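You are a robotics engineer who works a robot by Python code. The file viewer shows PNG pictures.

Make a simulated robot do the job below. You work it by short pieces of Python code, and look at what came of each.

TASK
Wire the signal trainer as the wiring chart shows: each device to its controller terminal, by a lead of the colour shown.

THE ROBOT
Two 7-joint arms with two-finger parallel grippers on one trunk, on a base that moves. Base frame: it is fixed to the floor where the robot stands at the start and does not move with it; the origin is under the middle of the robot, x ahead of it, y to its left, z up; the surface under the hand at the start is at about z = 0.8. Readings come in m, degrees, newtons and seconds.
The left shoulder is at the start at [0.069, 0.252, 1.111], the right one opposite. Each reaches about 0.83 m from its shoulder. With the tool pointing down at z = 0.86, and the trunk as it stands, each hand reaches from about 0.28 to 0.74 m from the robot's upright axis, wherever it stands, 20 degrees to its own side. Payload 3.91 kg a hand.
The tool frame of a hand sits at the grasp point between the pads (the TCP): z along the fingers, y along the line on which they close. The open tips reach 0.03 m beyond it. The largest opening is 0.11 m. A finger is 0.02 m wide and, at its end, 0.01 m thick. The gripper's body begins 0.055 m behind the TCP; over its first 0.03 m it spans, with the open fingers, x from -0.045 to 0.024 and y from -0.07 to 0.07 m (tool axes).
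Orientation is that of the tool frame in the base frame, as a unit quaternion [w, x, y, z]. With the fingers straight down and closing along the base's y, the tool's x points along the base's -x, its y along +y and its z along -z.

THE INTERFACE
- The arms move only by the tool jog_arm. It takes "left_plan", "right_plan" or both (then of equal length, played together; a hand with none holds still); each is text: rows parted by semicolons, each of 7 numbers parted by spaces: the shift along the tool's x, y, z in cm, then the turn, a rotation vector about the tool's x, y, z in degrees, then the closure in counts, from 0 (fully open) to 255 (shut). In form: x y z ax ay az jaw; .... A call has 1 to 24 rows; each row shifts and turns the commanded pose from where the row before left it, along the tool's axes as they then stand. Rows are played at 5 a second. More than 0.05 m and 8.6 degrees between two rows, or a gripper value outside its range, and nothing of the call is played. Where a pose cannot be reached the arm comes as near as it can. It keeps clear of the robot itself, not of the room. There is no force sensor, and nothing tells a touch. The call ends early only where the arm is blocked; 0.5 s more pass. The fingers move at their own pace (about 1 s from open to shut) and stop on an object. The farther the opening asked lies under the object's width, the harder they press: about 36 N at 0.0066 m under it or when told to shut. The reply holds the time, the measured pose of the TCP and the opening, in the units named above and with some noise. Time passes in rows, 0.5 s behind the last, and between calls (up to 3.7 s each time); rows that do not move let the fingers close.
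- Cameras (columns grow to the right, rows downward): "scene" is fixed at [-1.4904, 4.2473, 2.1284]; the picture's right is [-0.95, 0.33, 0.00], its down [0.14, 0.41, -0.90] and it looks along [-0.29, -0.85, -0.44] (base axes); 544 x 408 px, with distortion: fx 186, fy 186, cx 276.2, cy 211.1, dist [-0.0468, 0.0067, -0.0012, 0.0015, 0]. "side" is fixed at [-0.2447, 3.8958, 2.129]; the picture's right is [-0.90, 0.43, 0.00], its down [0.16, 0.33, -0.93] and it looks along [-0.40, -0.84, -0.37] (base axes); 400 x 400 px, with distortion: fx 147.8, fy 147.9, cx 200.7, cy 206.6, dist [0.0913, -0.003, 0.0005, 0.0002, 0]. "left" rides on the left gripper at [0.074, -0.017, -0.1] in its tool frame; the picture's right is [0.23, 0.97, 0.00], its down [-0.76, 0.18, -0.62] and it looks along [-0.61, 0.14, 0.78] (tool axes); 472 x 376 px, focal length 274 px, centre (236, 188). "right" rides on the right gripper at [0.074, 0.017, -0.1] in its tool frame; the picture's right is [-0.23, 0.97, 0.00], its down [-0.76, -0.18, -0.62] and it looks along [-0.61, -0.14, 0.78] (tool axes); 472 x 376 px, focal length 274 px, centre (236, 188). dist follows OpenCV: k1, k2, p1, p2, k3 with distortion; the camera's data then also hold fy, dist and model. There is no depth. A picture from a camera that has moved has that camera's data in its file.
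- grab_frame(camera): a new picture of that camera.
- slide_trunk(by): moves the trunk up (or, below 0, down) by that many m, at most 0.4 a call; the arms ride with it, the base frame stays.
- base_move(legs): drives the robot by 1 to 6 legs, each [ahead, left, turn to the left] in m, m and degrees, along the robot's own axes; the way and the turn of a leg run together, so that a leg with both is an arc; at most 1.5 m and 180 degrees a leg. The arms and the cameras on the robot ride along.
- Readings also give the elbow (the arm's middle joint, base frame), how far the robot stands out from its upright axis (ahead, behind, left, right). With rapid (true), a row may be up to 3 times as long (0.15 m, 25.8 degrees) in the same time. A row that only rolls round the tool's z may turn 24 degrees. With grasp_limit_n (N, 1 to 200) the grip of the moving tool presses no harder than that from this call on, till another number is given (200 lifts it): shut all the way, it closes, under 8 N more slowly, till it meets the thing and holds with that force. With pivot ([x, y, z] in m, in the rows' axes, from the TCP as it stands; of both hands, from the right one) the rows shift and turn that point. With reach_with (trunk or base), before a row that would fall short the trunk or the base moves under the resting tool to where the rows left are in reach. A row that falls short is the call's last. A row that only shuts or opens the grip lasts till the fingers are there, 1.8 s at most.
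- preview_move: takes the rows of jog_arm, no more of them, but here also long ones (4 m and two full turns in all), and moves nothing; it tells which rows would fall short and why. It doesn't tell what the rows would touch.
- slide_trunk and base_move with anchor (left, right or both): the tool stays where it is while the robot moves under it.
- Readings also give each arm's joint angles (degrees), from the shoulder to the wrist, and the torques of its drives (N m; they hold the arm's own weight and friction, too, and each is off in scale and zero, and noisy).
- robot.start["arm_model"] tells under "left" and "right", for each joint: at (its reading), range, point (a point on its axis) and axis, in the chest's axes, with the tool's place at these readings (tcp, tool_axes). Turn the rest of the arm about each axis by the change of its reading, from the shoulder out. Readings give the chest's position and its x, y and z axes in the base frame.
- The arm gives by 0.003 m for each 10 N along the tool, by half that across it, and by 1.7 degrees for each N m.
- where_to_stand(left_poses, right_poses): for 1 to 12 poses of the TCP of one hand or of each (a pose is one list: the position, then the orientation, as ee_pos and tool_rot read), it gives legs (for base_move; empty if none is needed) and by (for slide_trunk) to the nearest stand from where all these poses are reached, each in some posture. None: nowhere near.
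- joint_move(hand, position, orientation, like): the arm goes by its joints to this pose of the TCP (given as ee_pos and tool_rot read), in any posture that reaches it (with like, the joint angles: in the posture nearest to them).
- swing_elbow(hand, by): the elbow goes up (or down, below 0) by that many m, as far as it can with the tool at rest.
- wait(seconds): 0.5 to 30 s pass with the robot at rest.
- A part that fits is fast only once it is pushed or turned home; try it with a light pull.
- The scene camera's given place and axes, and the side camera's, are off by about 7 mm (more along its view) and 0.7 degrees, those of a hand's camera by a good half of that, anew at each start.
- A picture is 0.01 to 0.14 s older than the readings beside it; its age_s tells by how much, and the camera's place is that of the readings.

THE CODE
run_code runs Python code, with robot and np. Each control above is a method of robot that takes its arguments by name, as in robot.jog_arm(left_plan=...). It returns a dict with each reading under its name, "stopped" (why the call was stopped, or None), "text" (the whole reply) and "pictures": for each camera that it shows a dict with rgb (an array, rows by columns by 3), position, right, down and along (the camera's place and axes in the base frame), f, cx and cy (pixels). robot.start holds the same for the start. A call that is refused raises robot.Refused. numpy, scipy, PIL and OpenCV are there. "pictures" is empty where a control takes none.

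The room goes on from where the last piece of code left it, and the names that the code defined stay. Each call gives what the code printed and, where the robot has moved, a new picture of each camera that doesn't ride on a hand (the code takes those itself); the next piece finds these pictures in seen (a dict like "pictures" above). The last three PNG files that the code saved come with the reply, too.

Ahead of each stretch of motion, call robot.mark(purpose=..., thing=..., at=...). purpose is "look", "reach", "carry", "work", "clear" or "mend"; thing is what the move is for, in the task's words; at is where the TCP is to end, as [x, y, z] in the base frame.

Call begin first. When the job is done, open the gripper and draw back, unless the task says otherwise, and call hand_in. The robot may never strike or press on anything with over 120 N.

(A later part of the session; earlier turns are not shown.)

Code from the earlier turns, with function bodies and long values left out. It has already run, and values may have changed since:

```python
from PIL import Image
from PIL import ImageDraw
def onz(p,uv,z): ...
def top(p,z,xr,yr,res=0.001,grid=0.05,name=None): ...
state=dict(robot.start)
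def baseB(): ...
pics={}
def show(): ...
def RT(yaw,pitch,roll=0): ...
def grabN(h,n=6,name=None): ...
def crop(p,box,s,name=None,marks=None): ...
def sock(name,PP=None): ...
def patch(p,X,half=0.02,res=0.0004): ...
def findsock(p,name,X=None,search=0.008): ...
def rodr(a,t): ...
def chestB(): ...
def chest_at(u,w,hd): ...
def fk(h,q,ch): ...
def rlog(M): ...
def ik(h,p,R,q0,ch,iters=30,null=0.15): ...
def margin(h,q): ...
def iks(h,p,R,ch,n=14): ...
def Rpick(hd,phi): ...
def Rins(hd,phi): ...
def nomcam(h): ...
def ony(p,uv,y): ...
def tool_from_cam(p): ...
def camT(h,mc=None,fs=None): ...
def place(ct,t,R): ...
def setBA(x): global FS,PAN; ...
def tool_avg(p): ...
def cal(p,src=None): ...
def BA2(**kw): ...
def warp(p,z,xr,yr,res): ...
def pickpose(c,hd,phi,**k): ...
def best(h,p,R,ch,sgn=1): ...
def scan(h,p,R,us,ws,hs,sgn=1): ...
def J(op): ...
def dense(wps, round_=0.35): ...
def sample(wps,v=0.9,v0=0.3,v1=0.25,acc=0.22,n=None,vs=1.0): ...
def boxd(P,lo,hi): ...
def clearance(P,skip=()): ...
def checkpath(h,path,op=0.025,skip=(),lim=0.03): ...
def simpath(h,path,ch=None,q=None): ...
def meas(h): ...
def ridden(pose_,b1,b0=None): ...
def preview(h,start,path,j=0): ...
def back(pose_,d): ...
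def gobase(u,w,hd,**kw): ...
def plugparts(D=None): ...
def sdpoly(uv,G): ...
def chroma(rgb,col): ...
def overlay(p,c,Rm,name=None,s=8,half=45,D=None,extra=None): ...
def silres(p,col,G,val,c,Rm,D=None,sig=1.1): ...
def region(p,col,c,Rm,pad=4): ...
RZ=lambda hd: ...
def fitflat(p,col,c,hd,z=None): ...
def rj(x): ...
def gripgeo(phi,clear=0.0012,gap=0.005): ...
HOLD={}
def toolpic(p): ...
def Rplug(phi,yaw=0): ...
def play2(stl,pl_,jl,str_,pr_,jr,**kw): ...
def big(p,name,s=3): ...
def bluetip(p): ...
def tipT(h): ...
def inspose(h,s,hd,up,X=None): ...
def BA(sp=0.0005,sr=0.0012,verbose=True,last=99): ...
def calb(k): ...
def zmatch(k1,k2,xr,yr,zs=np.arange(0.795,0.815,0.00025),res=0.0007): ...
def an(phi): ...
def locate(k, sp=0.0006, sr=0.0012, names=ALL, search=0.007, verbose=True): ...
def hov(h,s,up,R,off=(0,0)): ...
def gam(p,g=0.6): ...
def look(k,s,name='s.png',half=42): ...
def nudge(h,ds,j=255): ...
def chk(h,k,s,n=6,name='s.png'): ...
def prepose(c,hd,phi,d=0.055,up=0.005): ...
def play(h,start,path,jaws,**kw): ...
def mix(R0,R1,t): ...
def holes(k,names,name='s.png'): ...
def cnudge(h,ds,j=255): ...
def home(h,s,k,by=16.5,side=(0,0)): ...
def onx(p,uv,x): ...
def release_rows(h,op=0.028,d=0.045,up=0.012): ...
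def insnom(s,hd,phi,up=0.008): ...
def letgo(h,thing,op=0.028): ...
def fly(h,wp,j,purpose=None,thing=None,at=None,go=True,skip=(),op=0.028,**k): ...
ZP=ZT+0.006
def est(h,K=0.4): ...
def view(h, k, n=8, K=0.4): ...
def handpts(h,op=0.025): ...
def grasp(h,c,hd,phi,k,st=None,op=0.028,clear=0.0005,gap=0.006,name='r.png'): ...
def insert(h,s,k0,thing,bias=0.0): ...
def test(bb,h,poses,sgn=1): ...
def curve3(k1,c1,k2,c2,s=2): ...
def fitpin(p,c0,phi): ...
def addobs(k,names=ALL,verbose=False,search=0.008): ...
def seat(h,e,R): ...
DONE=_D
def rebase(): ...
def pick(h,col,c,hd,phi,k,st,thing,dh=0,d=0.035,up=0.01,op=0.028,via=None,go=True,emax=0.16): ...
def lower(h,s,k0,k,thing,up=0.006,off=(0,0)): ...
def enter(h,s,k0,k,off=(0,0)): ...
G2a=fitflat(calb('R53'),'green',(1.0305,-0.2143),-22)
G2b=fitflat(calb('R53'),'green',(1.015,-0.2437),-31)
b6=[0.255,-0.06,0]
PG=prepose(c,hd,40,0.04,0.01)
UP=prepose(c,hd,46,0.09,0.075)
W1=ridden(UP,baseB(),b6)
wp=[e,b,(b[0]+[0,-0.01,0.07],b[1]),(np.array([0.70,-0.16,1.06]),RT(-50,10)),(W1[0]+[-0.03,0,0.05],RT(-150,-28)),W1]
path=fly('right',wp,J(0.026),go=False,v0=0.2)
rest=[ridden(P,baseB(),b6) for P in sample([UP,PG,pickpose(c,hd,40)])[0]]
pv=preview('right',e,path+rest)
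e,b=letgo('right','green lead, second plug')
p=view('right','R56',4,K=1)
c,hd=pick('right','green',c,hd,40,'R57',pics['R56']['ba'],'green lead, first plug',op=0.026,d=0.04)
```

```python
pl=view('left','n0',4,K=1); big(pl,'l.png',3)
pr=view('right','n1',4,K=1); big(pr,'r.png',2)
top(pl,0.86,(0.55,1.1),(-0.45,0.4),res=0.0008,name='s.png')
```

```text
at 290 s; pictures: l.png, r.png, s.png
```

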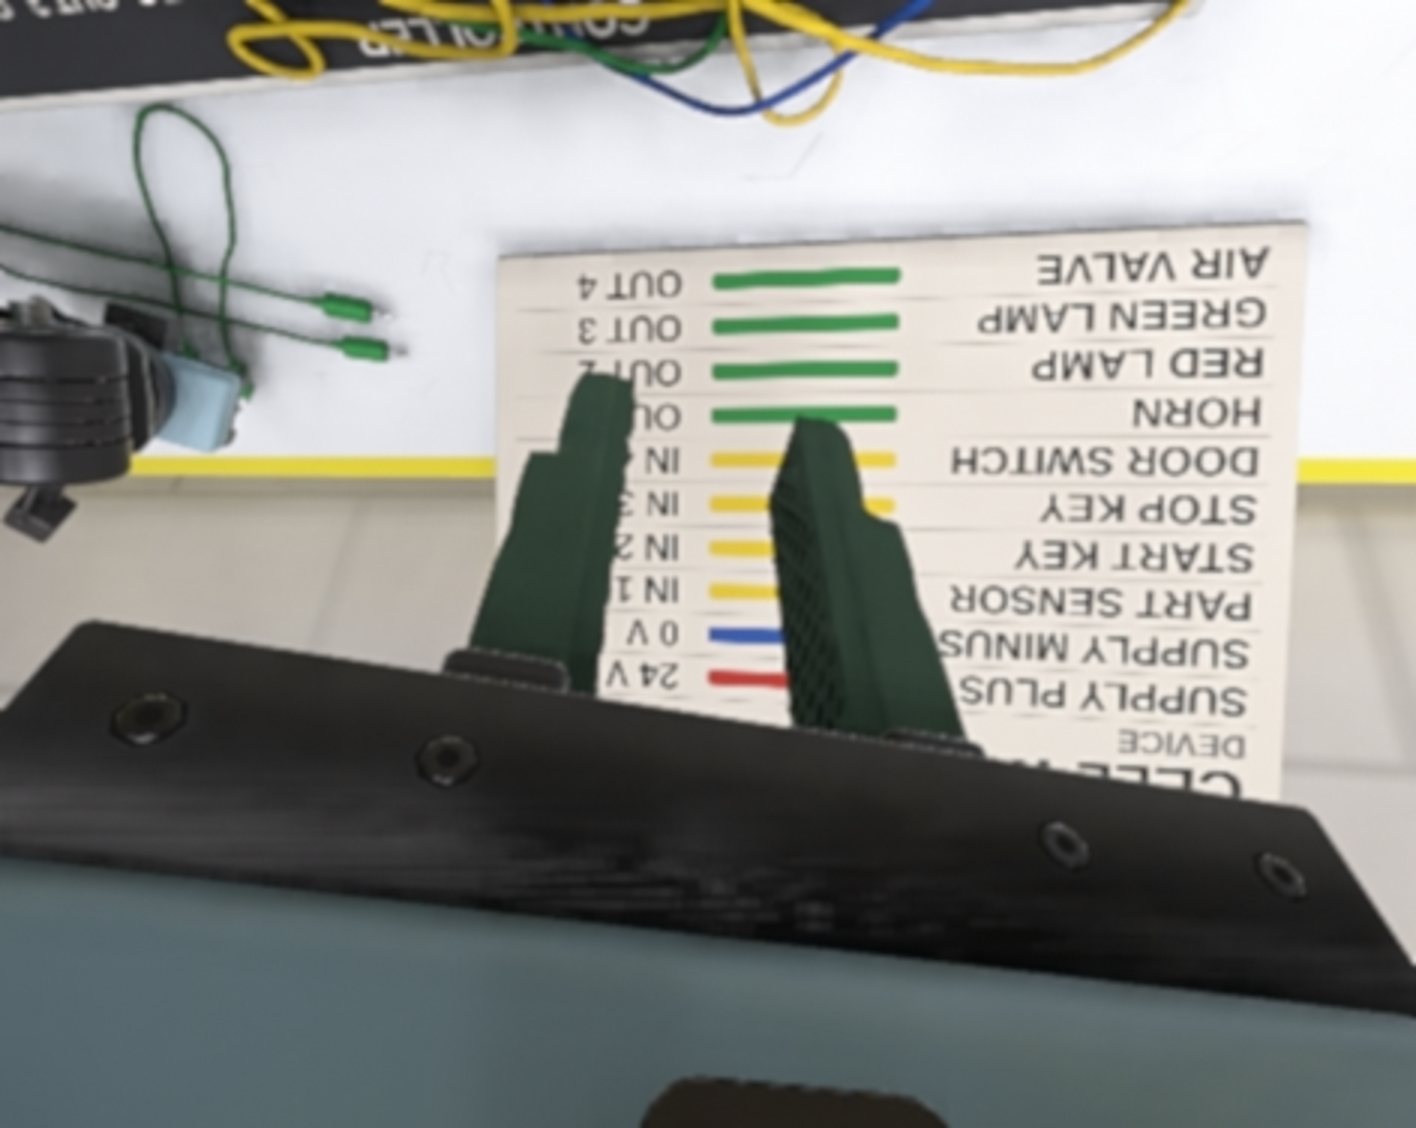

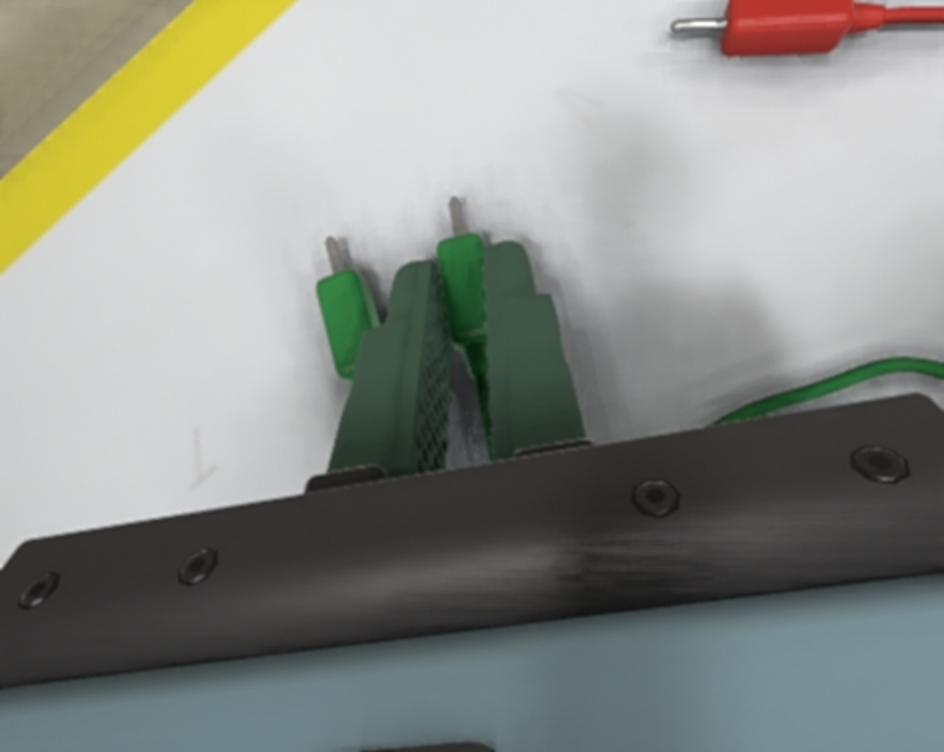

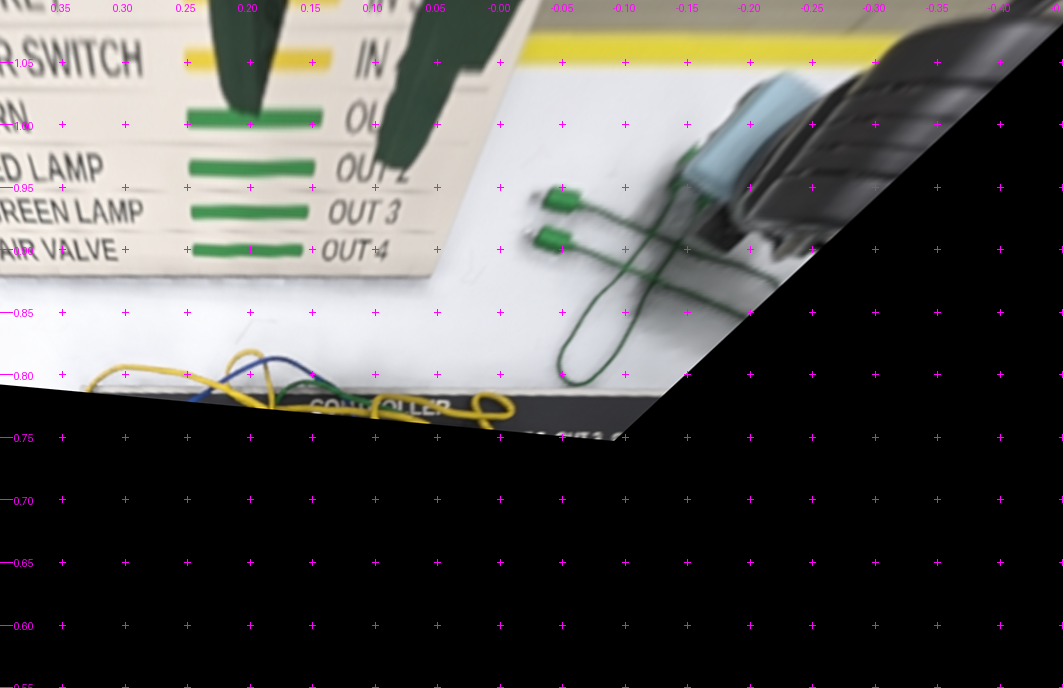

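```python
ks=list(pics)[-16:]; print([(k,pics[k]['hand']) for k in ks])
ims=[Image.fromarray(pics[k]['rgb']) for k in ks[:12]]
W=Image.new('RGB',(472*4,376*3))
for i,im in enumerate(ims):
    ImageDraw.Draw(im).text((5,5),ks[i],fill=(255,0,255)); W.paste(im,(472*(i%4),376*(i//4)))
W.save('l.png')
b0=baseB()
test(tuple(b0),'right',[(hd,inspose('right','C9',hd,0.0)) for hd in (20,35,45,55,65,80)])
print(state['right_joints'] if 'right_joints' in state else list(state))
```

```text
[('L51', 'left'), ('R52', 'right'), ('L52', 'left'), ('R52a', 'right'), ('R52b', 'right'), ('R53', 'right'), ('R54', 'right'), ('R54g', 'right'), ('R55', 'right'), ('R55a', 'right'), ('R55b', 'right'), ('R56', 'right'), ('R57', 'right'), ('R57g', 'right'), ('n0', 'left'), ('n1', 'right')]
(np.float64(0.2523617695038614), np.float64(-0.06424474525500057), np.float64(-0.10000000000000142))
    20 (10, [118, 33, -103, 133, -140, 77, -91]) finger-panel 21mm@0, finger-plugs 19mm@0
    35 (11, [112, 40, -97, 133, -138, 67, -113]) finger-panel 21mm@0, finger-plugs 22mm@0
    45 (12, [116, 43, -100, 131, -132, 56, -124]) finger-panel 21mm@0, finger-plugs 23mm@0
    55 (15, [120, 45, -105, 128, -124, 45, -139]) finger-panel 21mm@0, finger-plugs 25mm@0
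    65 (16, [128, 45, -113, 124, -110, 35, -156]) finger-panel 21mm@0, finger-plugs 28mm@0
    80 (8, [79, 39, -52, 117, -103, 72, 164]) finger-panel 21mm@0
['stopped', 'text', 't', 'left_ee_pos', 'left_tool_rot', 'left_opening', 'left_joint angles', 'left_joint torques', 'left_elbow', 'right_ee_pos', 'right_tool_rot', 'right_opening', 'right_joint angles', 'right_joint torques', 'right_elbow', 'trunk travel left (down, up)', 'robot x, y, heading', 'stands out', 'chest position', 'chest axes', 'pictures', 'arm_model', "left joints allow a turn about the tool's z of", "right joints allow a turn about the tool's z of"]
at 290 s; pictures: l.png
```

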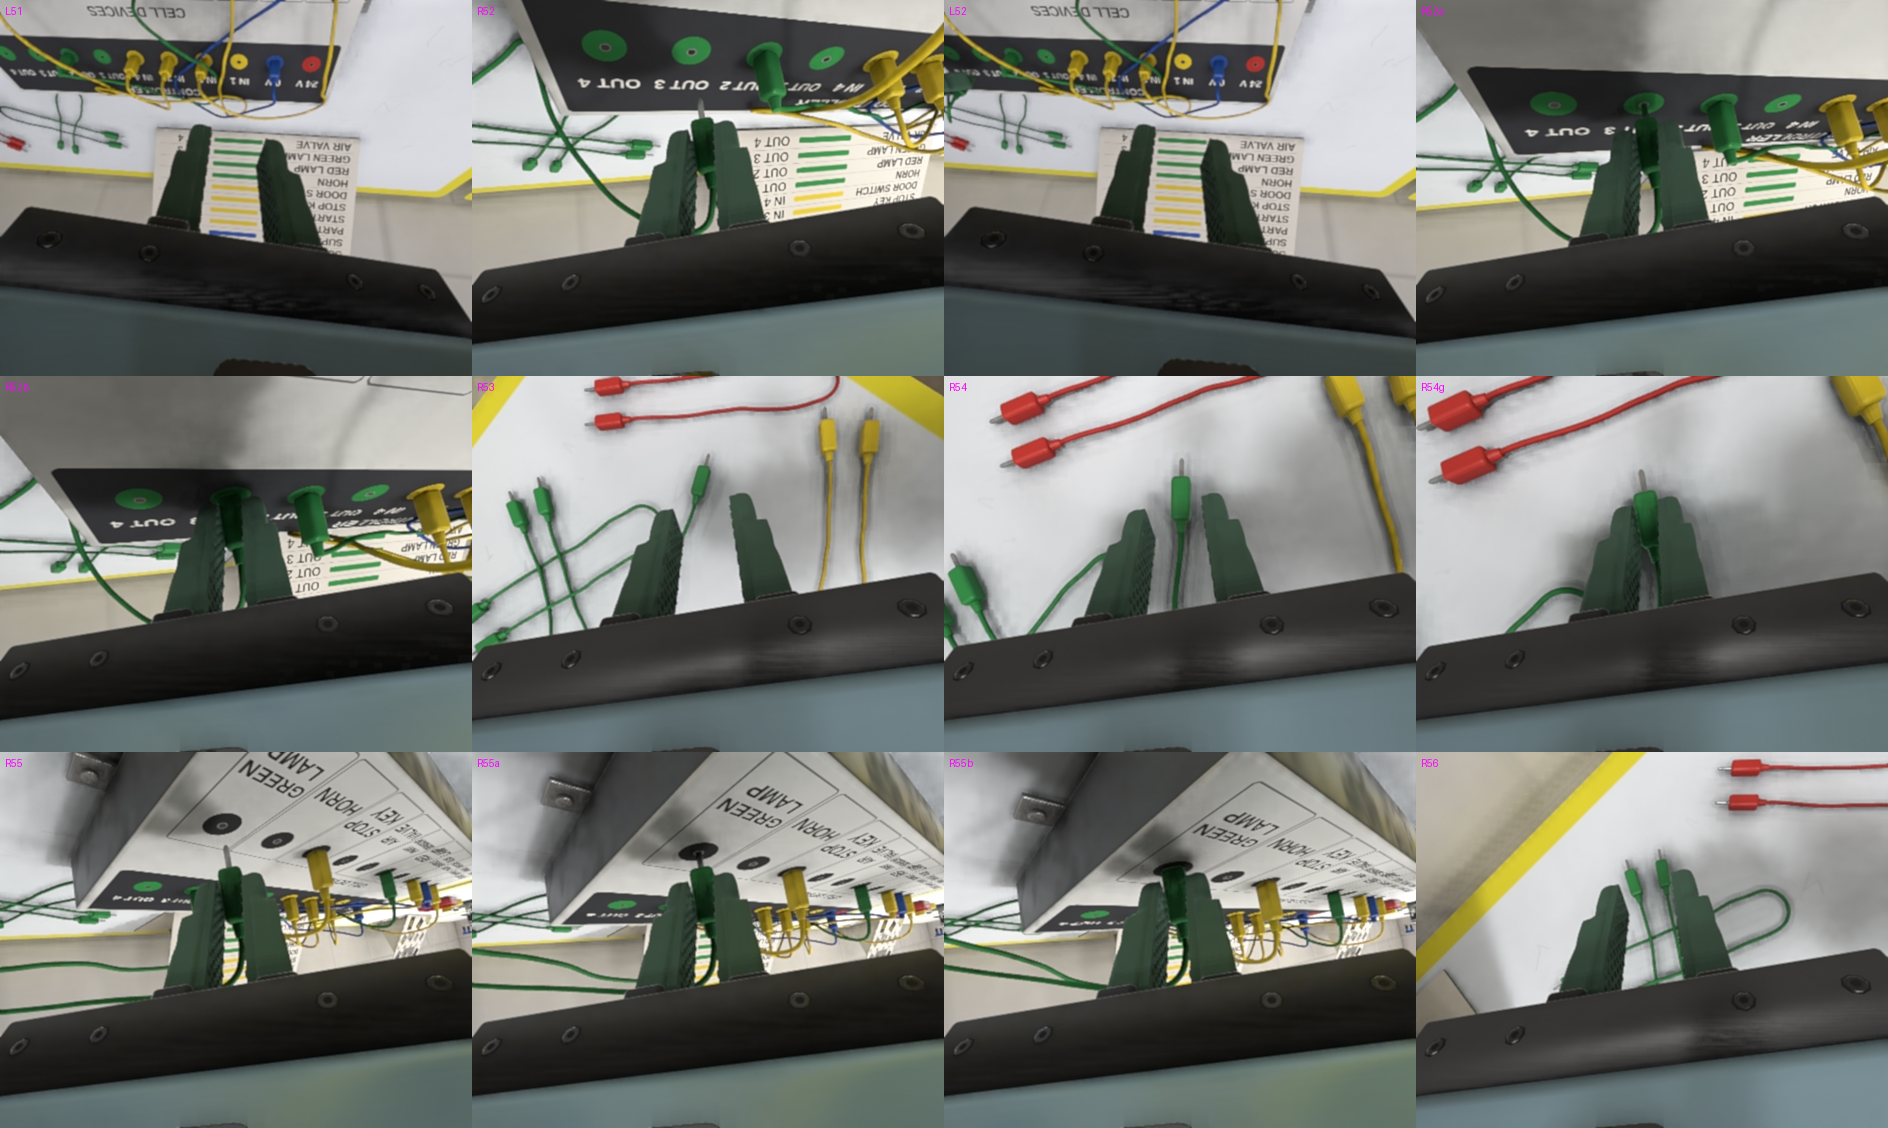

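```python
h='right'; st=est(h)
H=inspose(h,'C9',55,0.065)
wp=[st,(st[0]+[0,0,0.03],st[1]),(np.array([0.975,-0.22,0.97]),st[1]),(np.array([0.95,-0.2,1.08]),RT(-170,-35)),(np.array([0.88,-0.2,1.09]),RT(-120,-12)),(np.array([0.80,-0.19,1.07]),RT(-50,10)),(H[0]+[0,-0.005,0.05],mix(RT(-50,10),H[1],0.85)),H]
path=fly(h,wp,255,go=False,op=0.012,v0=0.2,v1=0.1,acc=0.2)
print(H[0])
```

```text
43 rows;  ; err 0.000 margin 14 jump 11 elbowz 1.08 q [122, 47, -94, 130, -112, 53, -144] ; every row is in reach
[ 0.7099 -0.1375  0.9647]
at 290 s; pictures: scene, side
```

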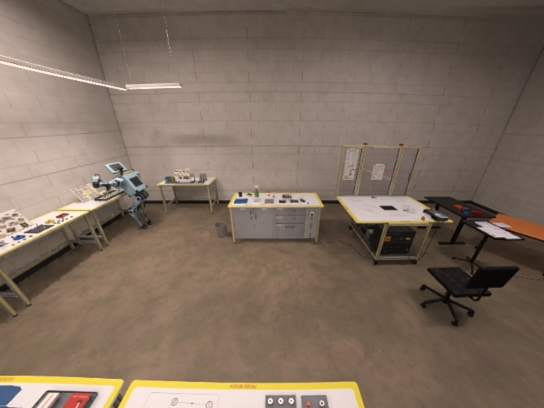

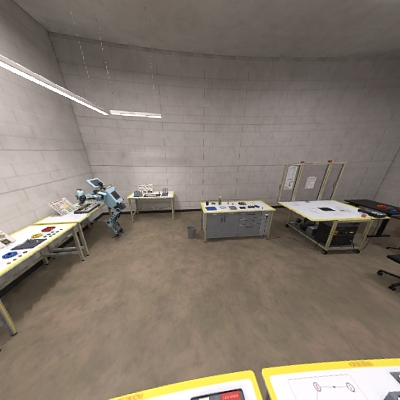

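```python
path=fly(h,wp,255,'carry','green lead to OUT 4',op=0.012,v0=0.2,v1=0.1,acc=0.2)
print(state['stopped'],state['right_opening'])
t,R,e=chk(h,'R58','C9'); big(pics['R58'],'r.png',3)
pl=view('left','L58',4,K=1); big(pl,'l.png',3)
```

```text
43 rows;  ; err 0.000 margin 14 jump 11 elbowz 1.08 q [122, 47, -94, 130, -112, 53, -144] ; every row is in reach
right rows 43 end [ 0.71   -0.138   0.9656] off mm [ 0.1 -0.5  0.8] deg [-0.    0.06 -0.04] open 0.0117 q [124.2, 46.6, -96.8, 129.4, -111.2, 51.0, -143.8] t 299.3
None 0.0117
R58 ['C6'] tip - hole mm [ 0.56 -0.89 65.59] axis [-0.0008 -0.0003 -1.    ]
at 300 s; pictures: scene, side, s.png, r.png, l.png
```

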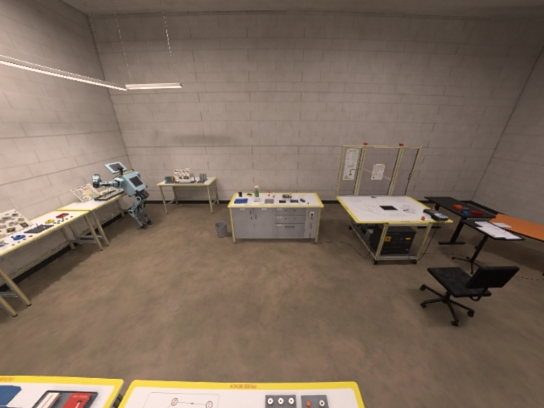

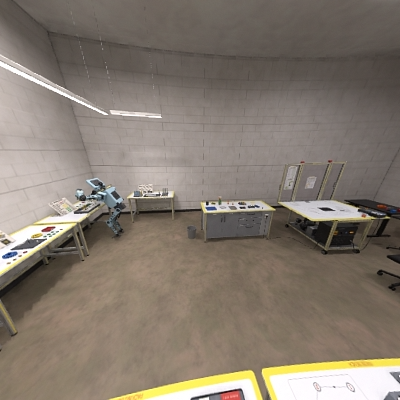

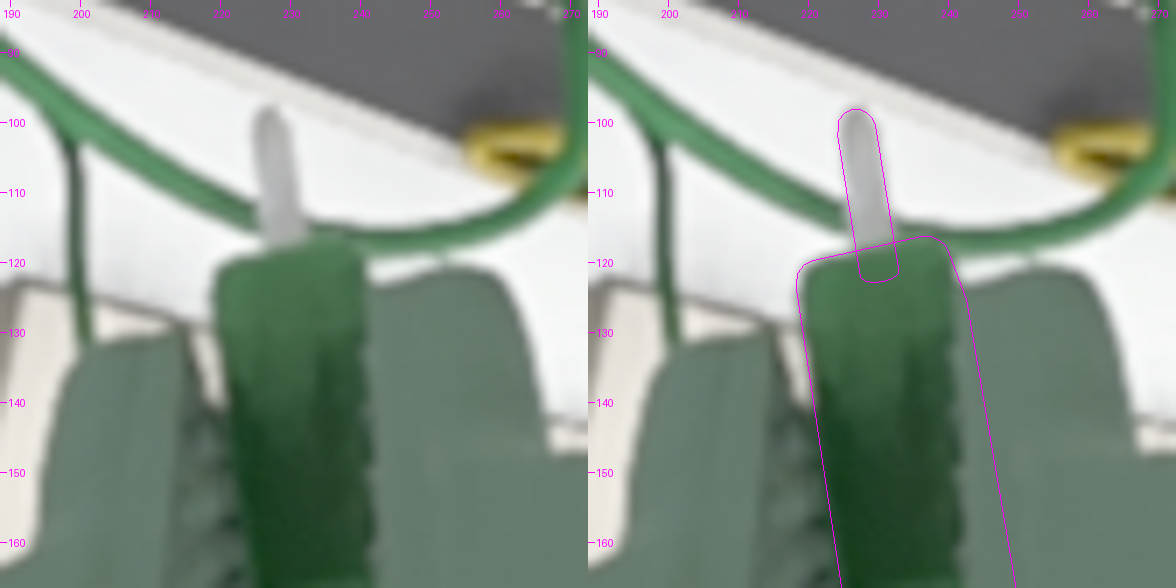

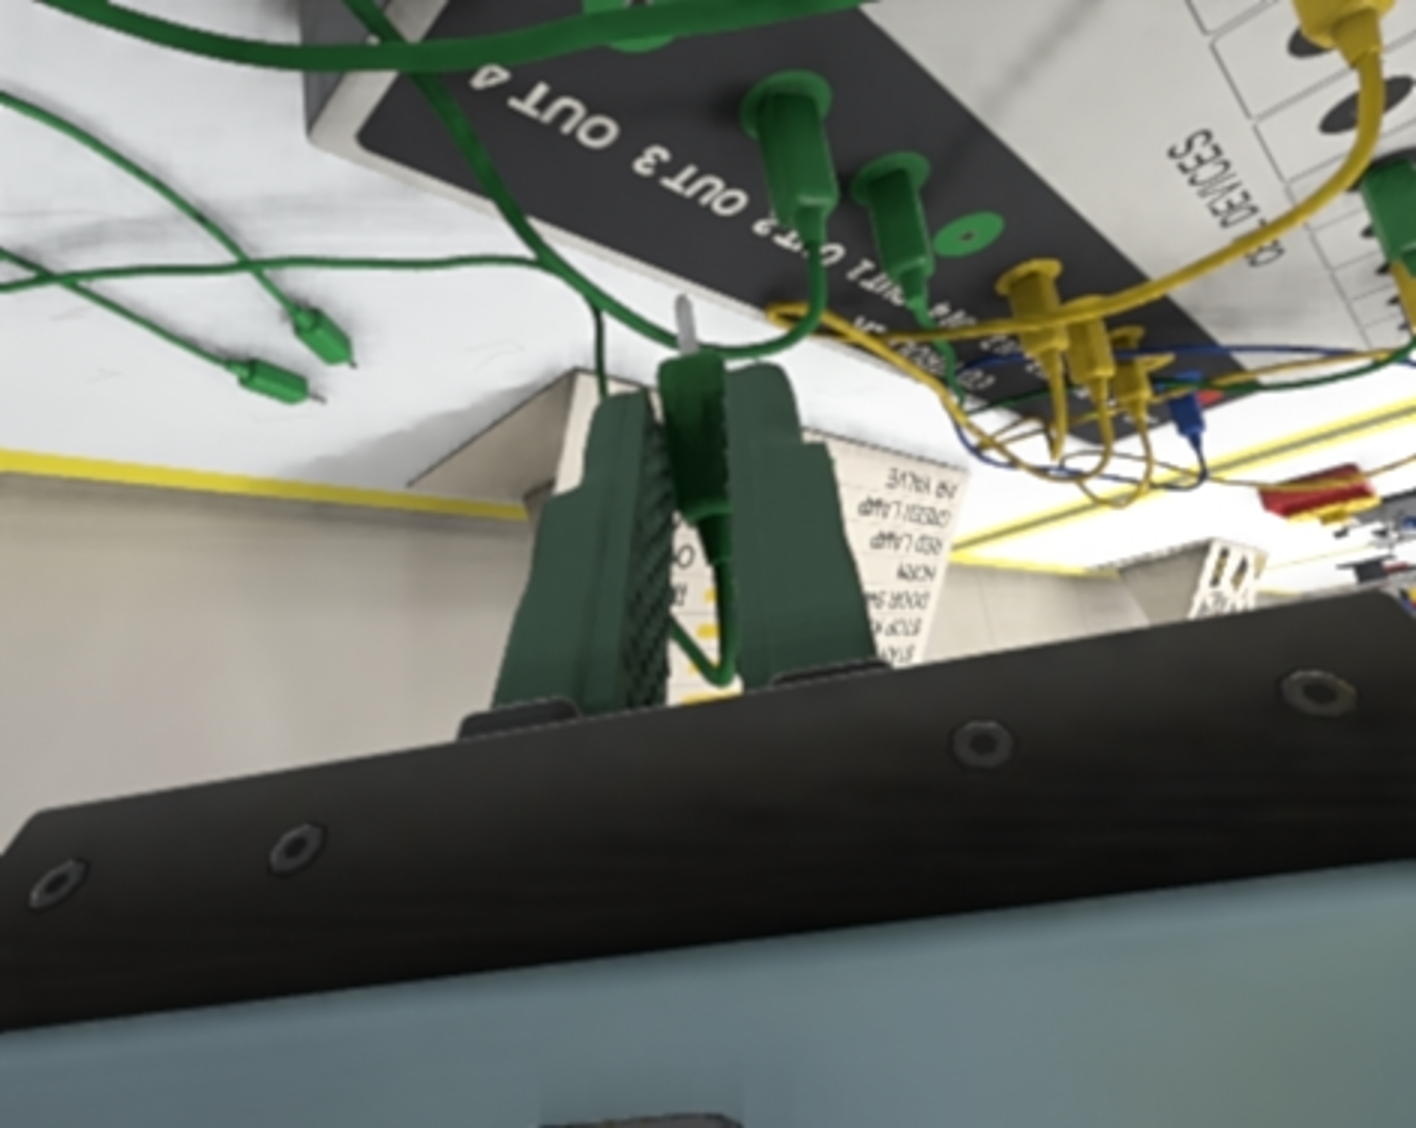

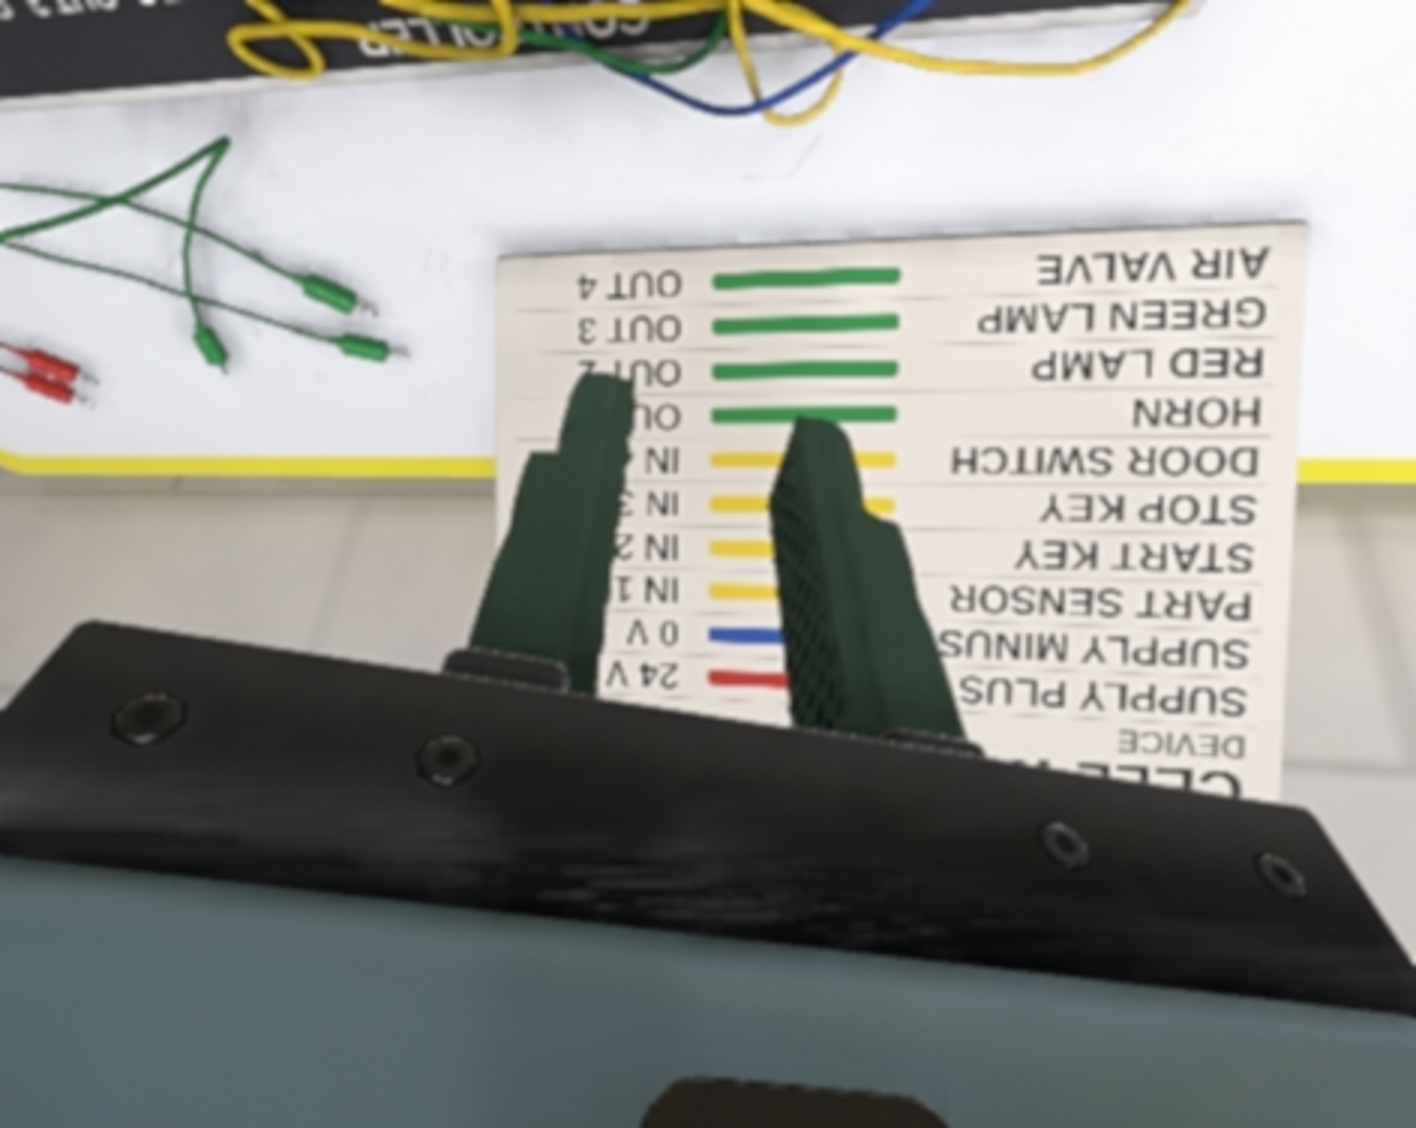

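```python
p=calb('R58')
print('cam',p['position'])
pts=np.array([(812,240),(818,290),(800,330),(740,350),(690,345),(640,326),(560,272),(500,195),(430,90),(380,25),(355,0)])/3-1/3
for uv in pts:
    print(uv.round(),[tuple(np.round(onz(p,uv,z)[:2],3)) for z in (0.885,0.90,0.915,0.925)])
pts2=np.array([(80,0),(200,45),(330,60),(450,53),(600,35),(750,12),(850,0)])/3-1/3
for uv in pts2:
    print(uv.round(),[tuple(np.round(onz(p,uv,z)[:2],3)) for z in (0.885,0.90,0.915,0.925)])
print(sock('C9'),sock('C8'),sock('D9'))
Image.fromarray(np.vstack([np.array(Image.fromarray(pics[k]['rgb']).resize((944,752),Image.BICUBIC)) for k in('R55','R55b')])).save('l.png')
```

```text
cam [ 0.6288 -0.2245  0.9962]
[270.  80.] [(np.float64(0.723), np.float64(-0.071)), (np.float64(0.71), np.float64(-0.092)), (np.float64(0.698), np.float64(-0.112)), (np.float64(0.689), np.float64(-0.126))]
[272.  96.] [(np.float64(0.736), np.float64(-0.051)), (np.float64(0.722), np.float64(-0.075)), (np.float64(0.707), np.float64(-0.098)), (np.float64(0.698), np.float64(-0.114))]
[266. 110.] [(np.float64(0.753), np.float64(-0.038)), (np.float64(0.736), np.float64(-0.063)), (np.float64(0.719), np.float64(-0.089)), (np.float64(0.708), np.float64(-0.105))]
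[246. 116.] [(np.float64(0.77), np.float64(-0.046)), (np.float64(0.751), np.float64(-0.07)), (np.float64(0.732), np.float64(-0.094)), (np.float64(0.719), np.float64(-0.11))]
[230. 115.] [(np.float64(0.775), np.float64(-0.062)), (np.float64(0.756), np.float64(-0.083)), (np.float64(0.736), np.float64(-0.105)), (np.float64(0.723), np.float64(-0.12))]
[213. 108.] [(np.float64(0.774), np.float64(-0.081)), (np.float64(0.755), np.float64(-0.101)), (np.float64(0.735), np.float64(-0.12)), (np.float64(0.722), np.float64(-0.133))]
[186.  90.] [(np.float64(0.764), np.float64(-0.114)), (np.float64(0.746), np.float64(-0.129)), (np.float64(0.728), np.float64(-0.144)), (np.float64(0.716), np.float64(-0.154))]
[166.  65.] [(np.float64(0.749), np.float64(-0.14)), (np.float64(0.732), np.float64(-0.151)), (np.float64(0.716), np.float64(-0.163)), (np.float64(0.706), np.float64(-0.17))]
[143.  30.] [(np.float64(0.732), np.float64(-0.163)), (np.float64(0.718), np.float64(-0.171)), (np.float64(0.704), np.float64(-0.18)), (np.float64(0.695), np.float64(-0.185))]
[126.   8.] [(np.float64(0.725), np.float64(-0.174)), (np.float64(0.712), np.float64(-0.181)), (np.float64(0.699), np.float64(-0.188)), (np.float64(0.691), np.float64(-0.192))]
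[118.  -0.] [(np.float64(0.723), np.float64(-0.179)), (np.float64(0.711), np.float64(-0.185)), (np.float64(0.698), np.float64(-0.191)), (np.float64(0.689), np.float64(-0.195))]
[26. -0.] [(np.float64(0.745), np.float64(-0.208)), (np.float64(0.729), np.float64(-0.21)), (np.float64(0.713), np.float64(-0.212)), (np.float64(0.703), np.float64(-0.214))]
[66. 15.] [(np.float64(0.743), np.float64(-0.194)), (np.float64(0.728), np.float64(-0.198)), (np.float64(0.713), np.float64(-0.202)), (np.float64(0.702), np.float64(-0.205))]
[110.  20.] [(np.float64(0.735), np.float64(-0.178)), (np.float64(0.721), np.float64(-0.184)), (np.float64(0.707), np.float64(-0.19)), (np.float64(0.697), np.float64(-0.195))]
[150.  17.] [(np.float64(0.724), np.float64(-0.164)), (np.float64(0.711), np.float64(-0.172)), (np.float64(0.698), np.float64(-0.18)), (np.float64(0.69), np.float64(-0.186))]
[200.  11.] [(np.float64(0.707), np.float64(-0.147)), (np.float64(0.697), np.float64(-0.157)), (np.float64(0.686), np.float64(-0.168)), (np.float64(0.679), np.float64(-0.175))]
[250.   4.] [(np.float64(0.69), np.float64(-0.13)), (np.float64(0.681), np.float64(-0.143)), (np.float64(0.673), np.float64(-0.156)), (np.float64(0.668), np.float64(-0.164))]
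[283.  -0.] [(np.float64(0.678), np.float64(-0.118)), (np.float64(0.672), np.float64(-0.133)), (np.float64(0.665), np.float64(-0.147)), (np.float64(0.66), np.float64(-0.157))]
[ 0.7216 -0.1203  0.85  ] [ 0.7218 -0.0733  0.85  ] [ 0.6216 -0.1199  0.85  ]
at 300 s; pictures: l.png
```

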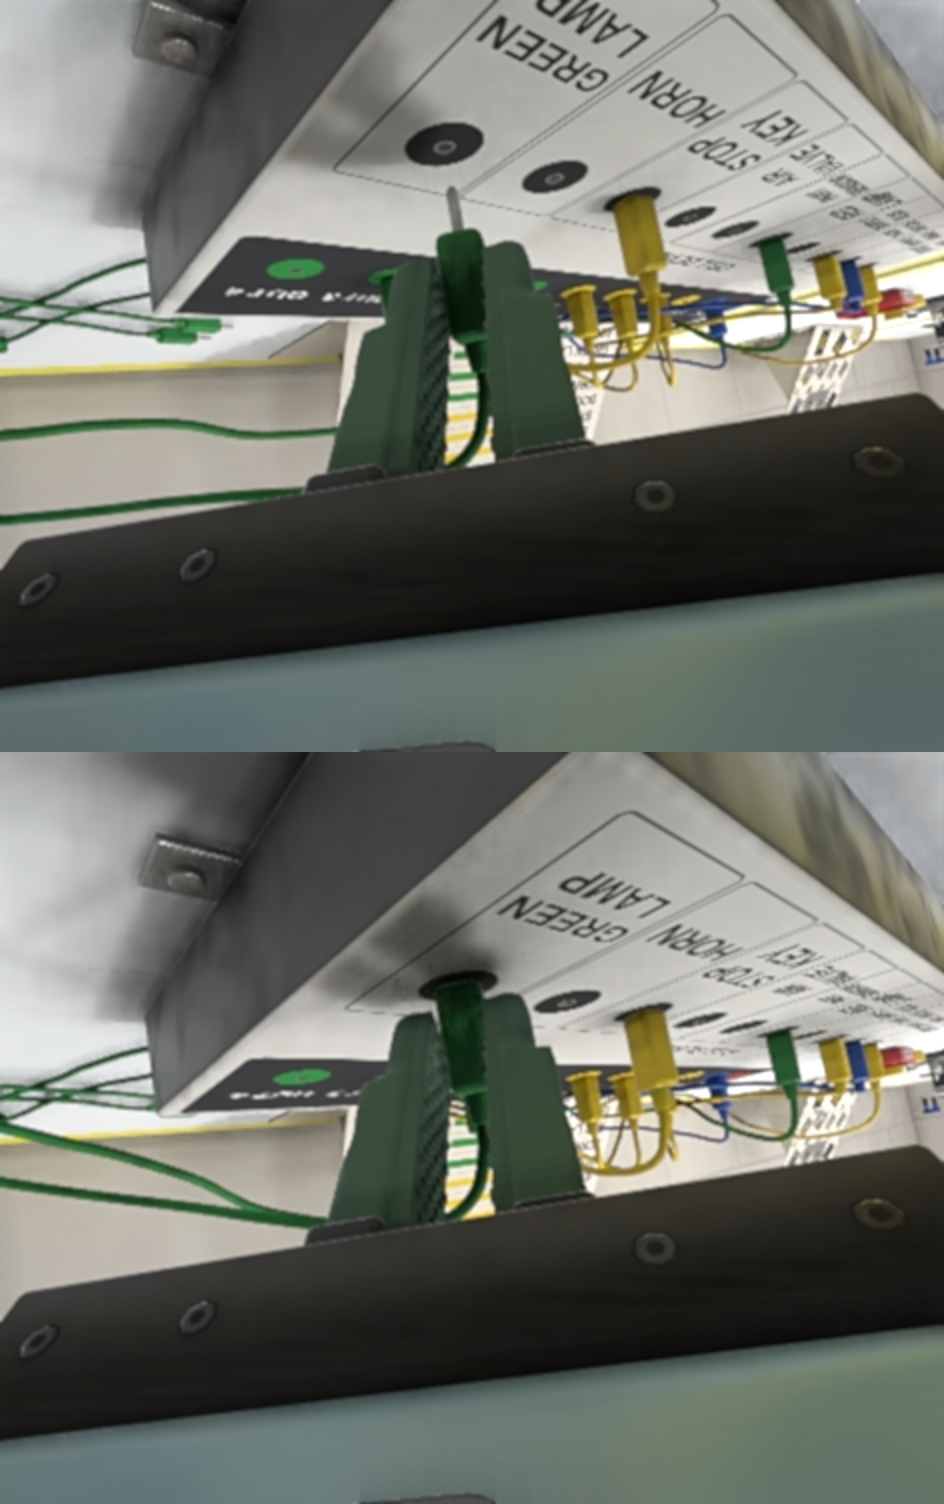

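```python
c1=np.array([(800,330),(740,350),(690,345),(640,326),(560,272),(500,195),(430,90),(380,25)])*2/3
print(curve3('R58',c1,'R55b',[(0,368),(100,398),(200,433),(250,458),(320,470),(400,475)]))
c1=np.array([(80,0),(200,45),(330,60),(450,53),(600,35),(750,12),(850,0)])*2/3
print(curve3('R58',c1,'R55b',[(0,430),(100,444),(200,457),(320,470),(400,475)]))
# widths
from scipy import ndimage
im=pics['R58']['rgb'].astype(float); g=(im[...,1]-0.5*(im[...,0]+im[...,2]))
cam=p['position']
def width(uv,dirn):
    d=np.array(dirn,float); d/=np.linalg.norm(d); n=np.array([-d[1],d[0]]); s=np.arange(-9,9.01,0.1)
    v=np.mean([ndimage.map_coordinates(g,[(uv[1]+n[1]*s+d[1]*a),(uv[0]+n[0]*s+d[0]*a)],order=1) for a in(-2,-1,0,1,2)],0); v-=v.min(); return (v>v.max()/2).sum()*0.1
for uv,d in [((272,96),(0,1)),((256,114),(1,-0.3)),((213,108),(1,0.5)),((166,65),(0.6,1)),((143,30),(0.6,1)),((110,20),(1,0)),((250,4),(1,-0.1))]:
    w=width(uv,d); print(uv,w,'depth if 3.2mm',0.0032*274/w)
print([(z,round(float((onz(p,(213,108),z)-cam)@p['along']),3)) for z in(0.89,0.9,0.91,0.92)],(sock('C8')+[0,0,0.045]-cam)@p['along'])
```

```text
[[ 0.717 -0.092  0.917  0.709  0.001]
 [ 0.732 -0.094  0.915  0.161  0.   ]
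 [ 0.74  -0.101  0.912  0.685  0.001]
 [ 0.743 -0.112  0.909  0.754  0.001]
 [ 0.743 -0.132  0.903  0.902  0.001]
 [ 0.737 -0.148  0.896  0.726  0.001]
 [ 0.731 -0.163  0.886  0.524  0.001]
 [ 0.728 -0.173  0.882  0.288  0.   ]]
[[ 0.75  -0.207  0.88   0.392  0.   ]
 [ 0.743 -0.193  0.885  0.685  0.001]
 [ 0.73  -0.18   0.891  0.474  0.   ]
 [ 0.714 -0.17   0.896  0.694  0.001]
 [ 0.696 -0.158  0.901  0.794  0.   ]
 [ 0.678 -0.148  0.906  1.241  0.001]
 [ 0.668 -0.14   0.908  0.966  0.001]]
(272, 96) 5.5 depth if 3.2mm 0.15941818181818182
(256, 114) 4.1000000000000005 depth if 3.2mm 0.21385365853658533
(213, 108) 4.3 depth if 3.2mm 0.20390697674418606
(166, 65) 5.9 depth if 3.2mm 0.14861016949152542
(143, 30) 7.5 depth if 3.2mm 0.11690666666666667
(110, 20) 8.9 depth if 3.2mm 0.09851685393258428
(250, 4) 8.3 depth if 3.2mm 0.10563855421686746
Traceback (most recent call last):
  File "code99", line 14, in <module>
    print([(z,round(float((onz(p,(213,108),z)-cam)@p['along']),3)) for z in(0.89,0.9,0.91,0.92)],(sock('C8')+[0,0,0.045]-cam)@p['along'])
                           ~~~^^^^^^^^^^^^^^^
  File "code2", line 23, in onz
    c,d=ray(p,uv); return c+d*(z-c[2])/d[2]
        ~~~^^^^^^
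  File "code2", line 16, in ray
    c,M=cam(p)
        ~~~^^^
TypeError: 'numpy.ndarray' object is not callable
at 300 s; pictures: none, as the robot has not moved
```

```python
import linecache, types, re
allsrc={i:''.join(linecache.getlines('code%d'%i)) for i in range(1,101)}
defs=set(sum([re.findall(r'^def (\w+)\(',s_,re.M) for s_ in allsrc.values()],[]))
def cam(p):
    return np.array(p['position']),np.array([p['right'],p['down'],p['along']])
# which globals do helpers read that I assigned in this context?
mine=['p','g','im','pts','pts2','c1','t','R','e','H','W','ks','ims','b0','wp','n','f','src','defs','st','path','h','pl','pr','uv','d','w','i']
import dis
def gl(code):
    s={x.argval for x in dis.get_instructions(code) if x.opname=='LOAD_GLOBAL'}
    for c_ in code.co_consts:
        if isinstance(c_,types.CodeType): s|=gl(c_)
    return s
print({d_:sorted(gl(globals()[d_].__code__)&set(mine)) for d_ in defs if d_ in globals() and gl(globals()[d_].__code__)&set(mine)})
e=lower('right','C9','R58','R59','green lead to OUT 4',up=0.012); look('R59','C9')
```

```text
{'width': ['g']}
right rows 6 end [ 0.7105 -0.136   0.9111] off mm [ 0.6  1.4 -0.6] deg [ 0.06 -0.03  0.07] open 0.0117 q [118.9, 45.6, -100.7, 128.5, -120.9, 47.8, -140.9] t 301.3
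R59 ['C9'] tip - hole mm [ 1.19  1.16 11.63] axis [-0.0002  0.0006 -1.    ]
at 301 s; pictures: scene, side, r.png, s.png
```

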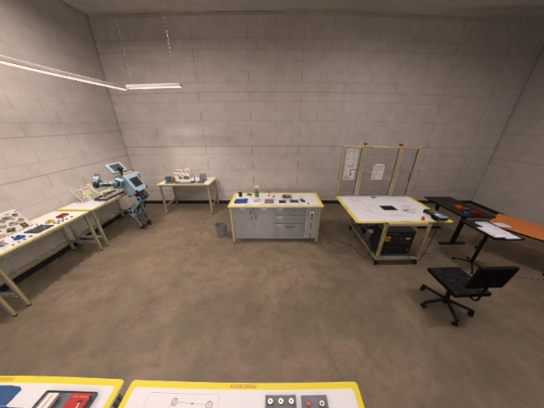

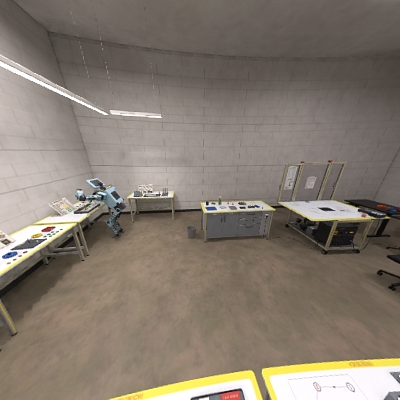

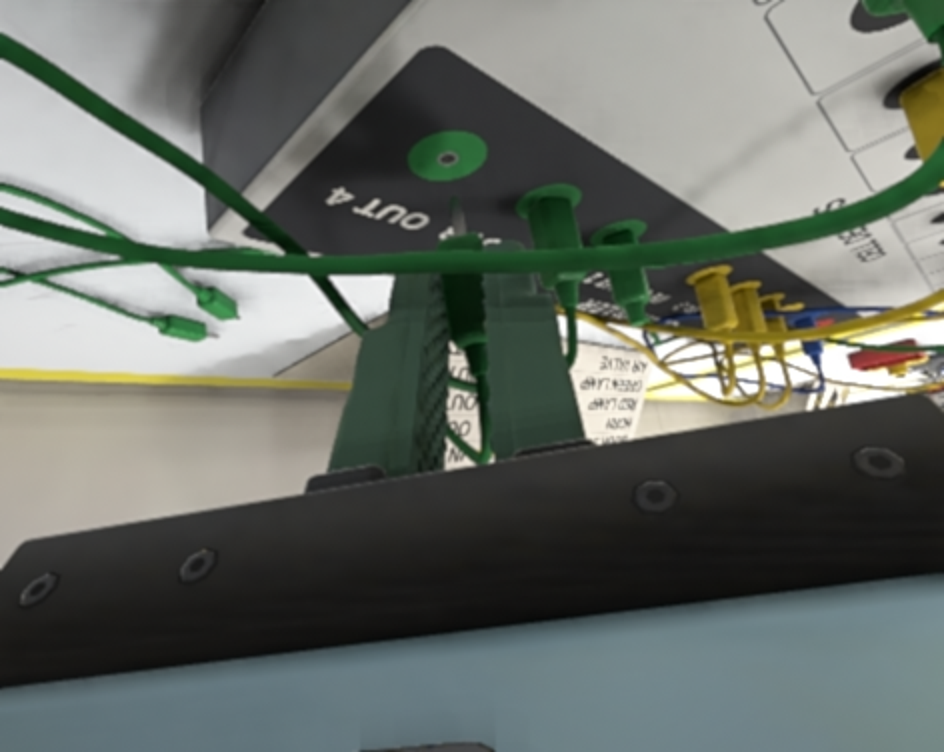

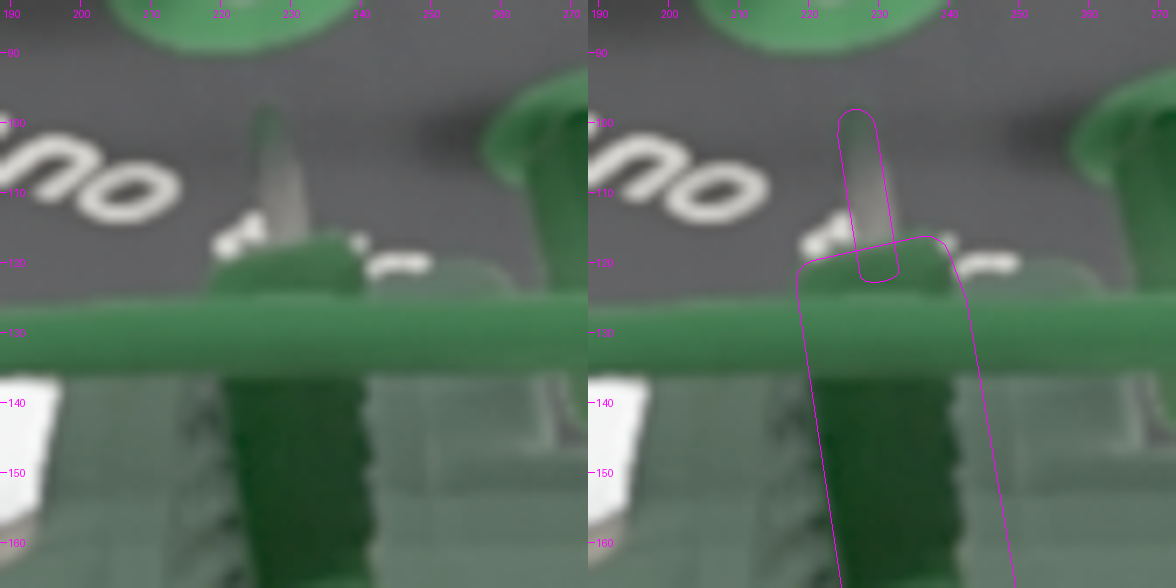

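```python
e=insert('right','C9','R59','green lead into OUT 4')
pl=view('left','L59',6,K=1); big(pl,'l.png',3)
```

```text
right rows 5 end [ 0.7097 -0.1379  0.8957] off mm [-0.2 -0.4  1. ] deg [ 0.04 -0.03 -0.08] open 0.0117 q [116.6, 45.8, -101.3, 128.3, -123.9, 47.0, -140.4] t 302.7
R59a ['C6'] tip - hole mm [-0.74  0.1  -3.28] axis [ 0.0002  0.0017 -1.    ]
right rows 4 end [ 0.7086 -0.1374  0.8856] off mm [-1.3  0.1 10.9] deg [ 0.65 -0.76  0.1 ] open 0.0117 q [114.5, 46.0, -101.5, 127.9, -127.1, 45.9, -139.9] t 303.7
R59b ['C6'] tip - hole mm [ -0.08   0.57 -13.39] axis [ 0.0132  0.0122 -0.9998]
seat depth 13.20 (home is about 13.4)
at 304 s; pictures: scene, side, s.png, l.png
```

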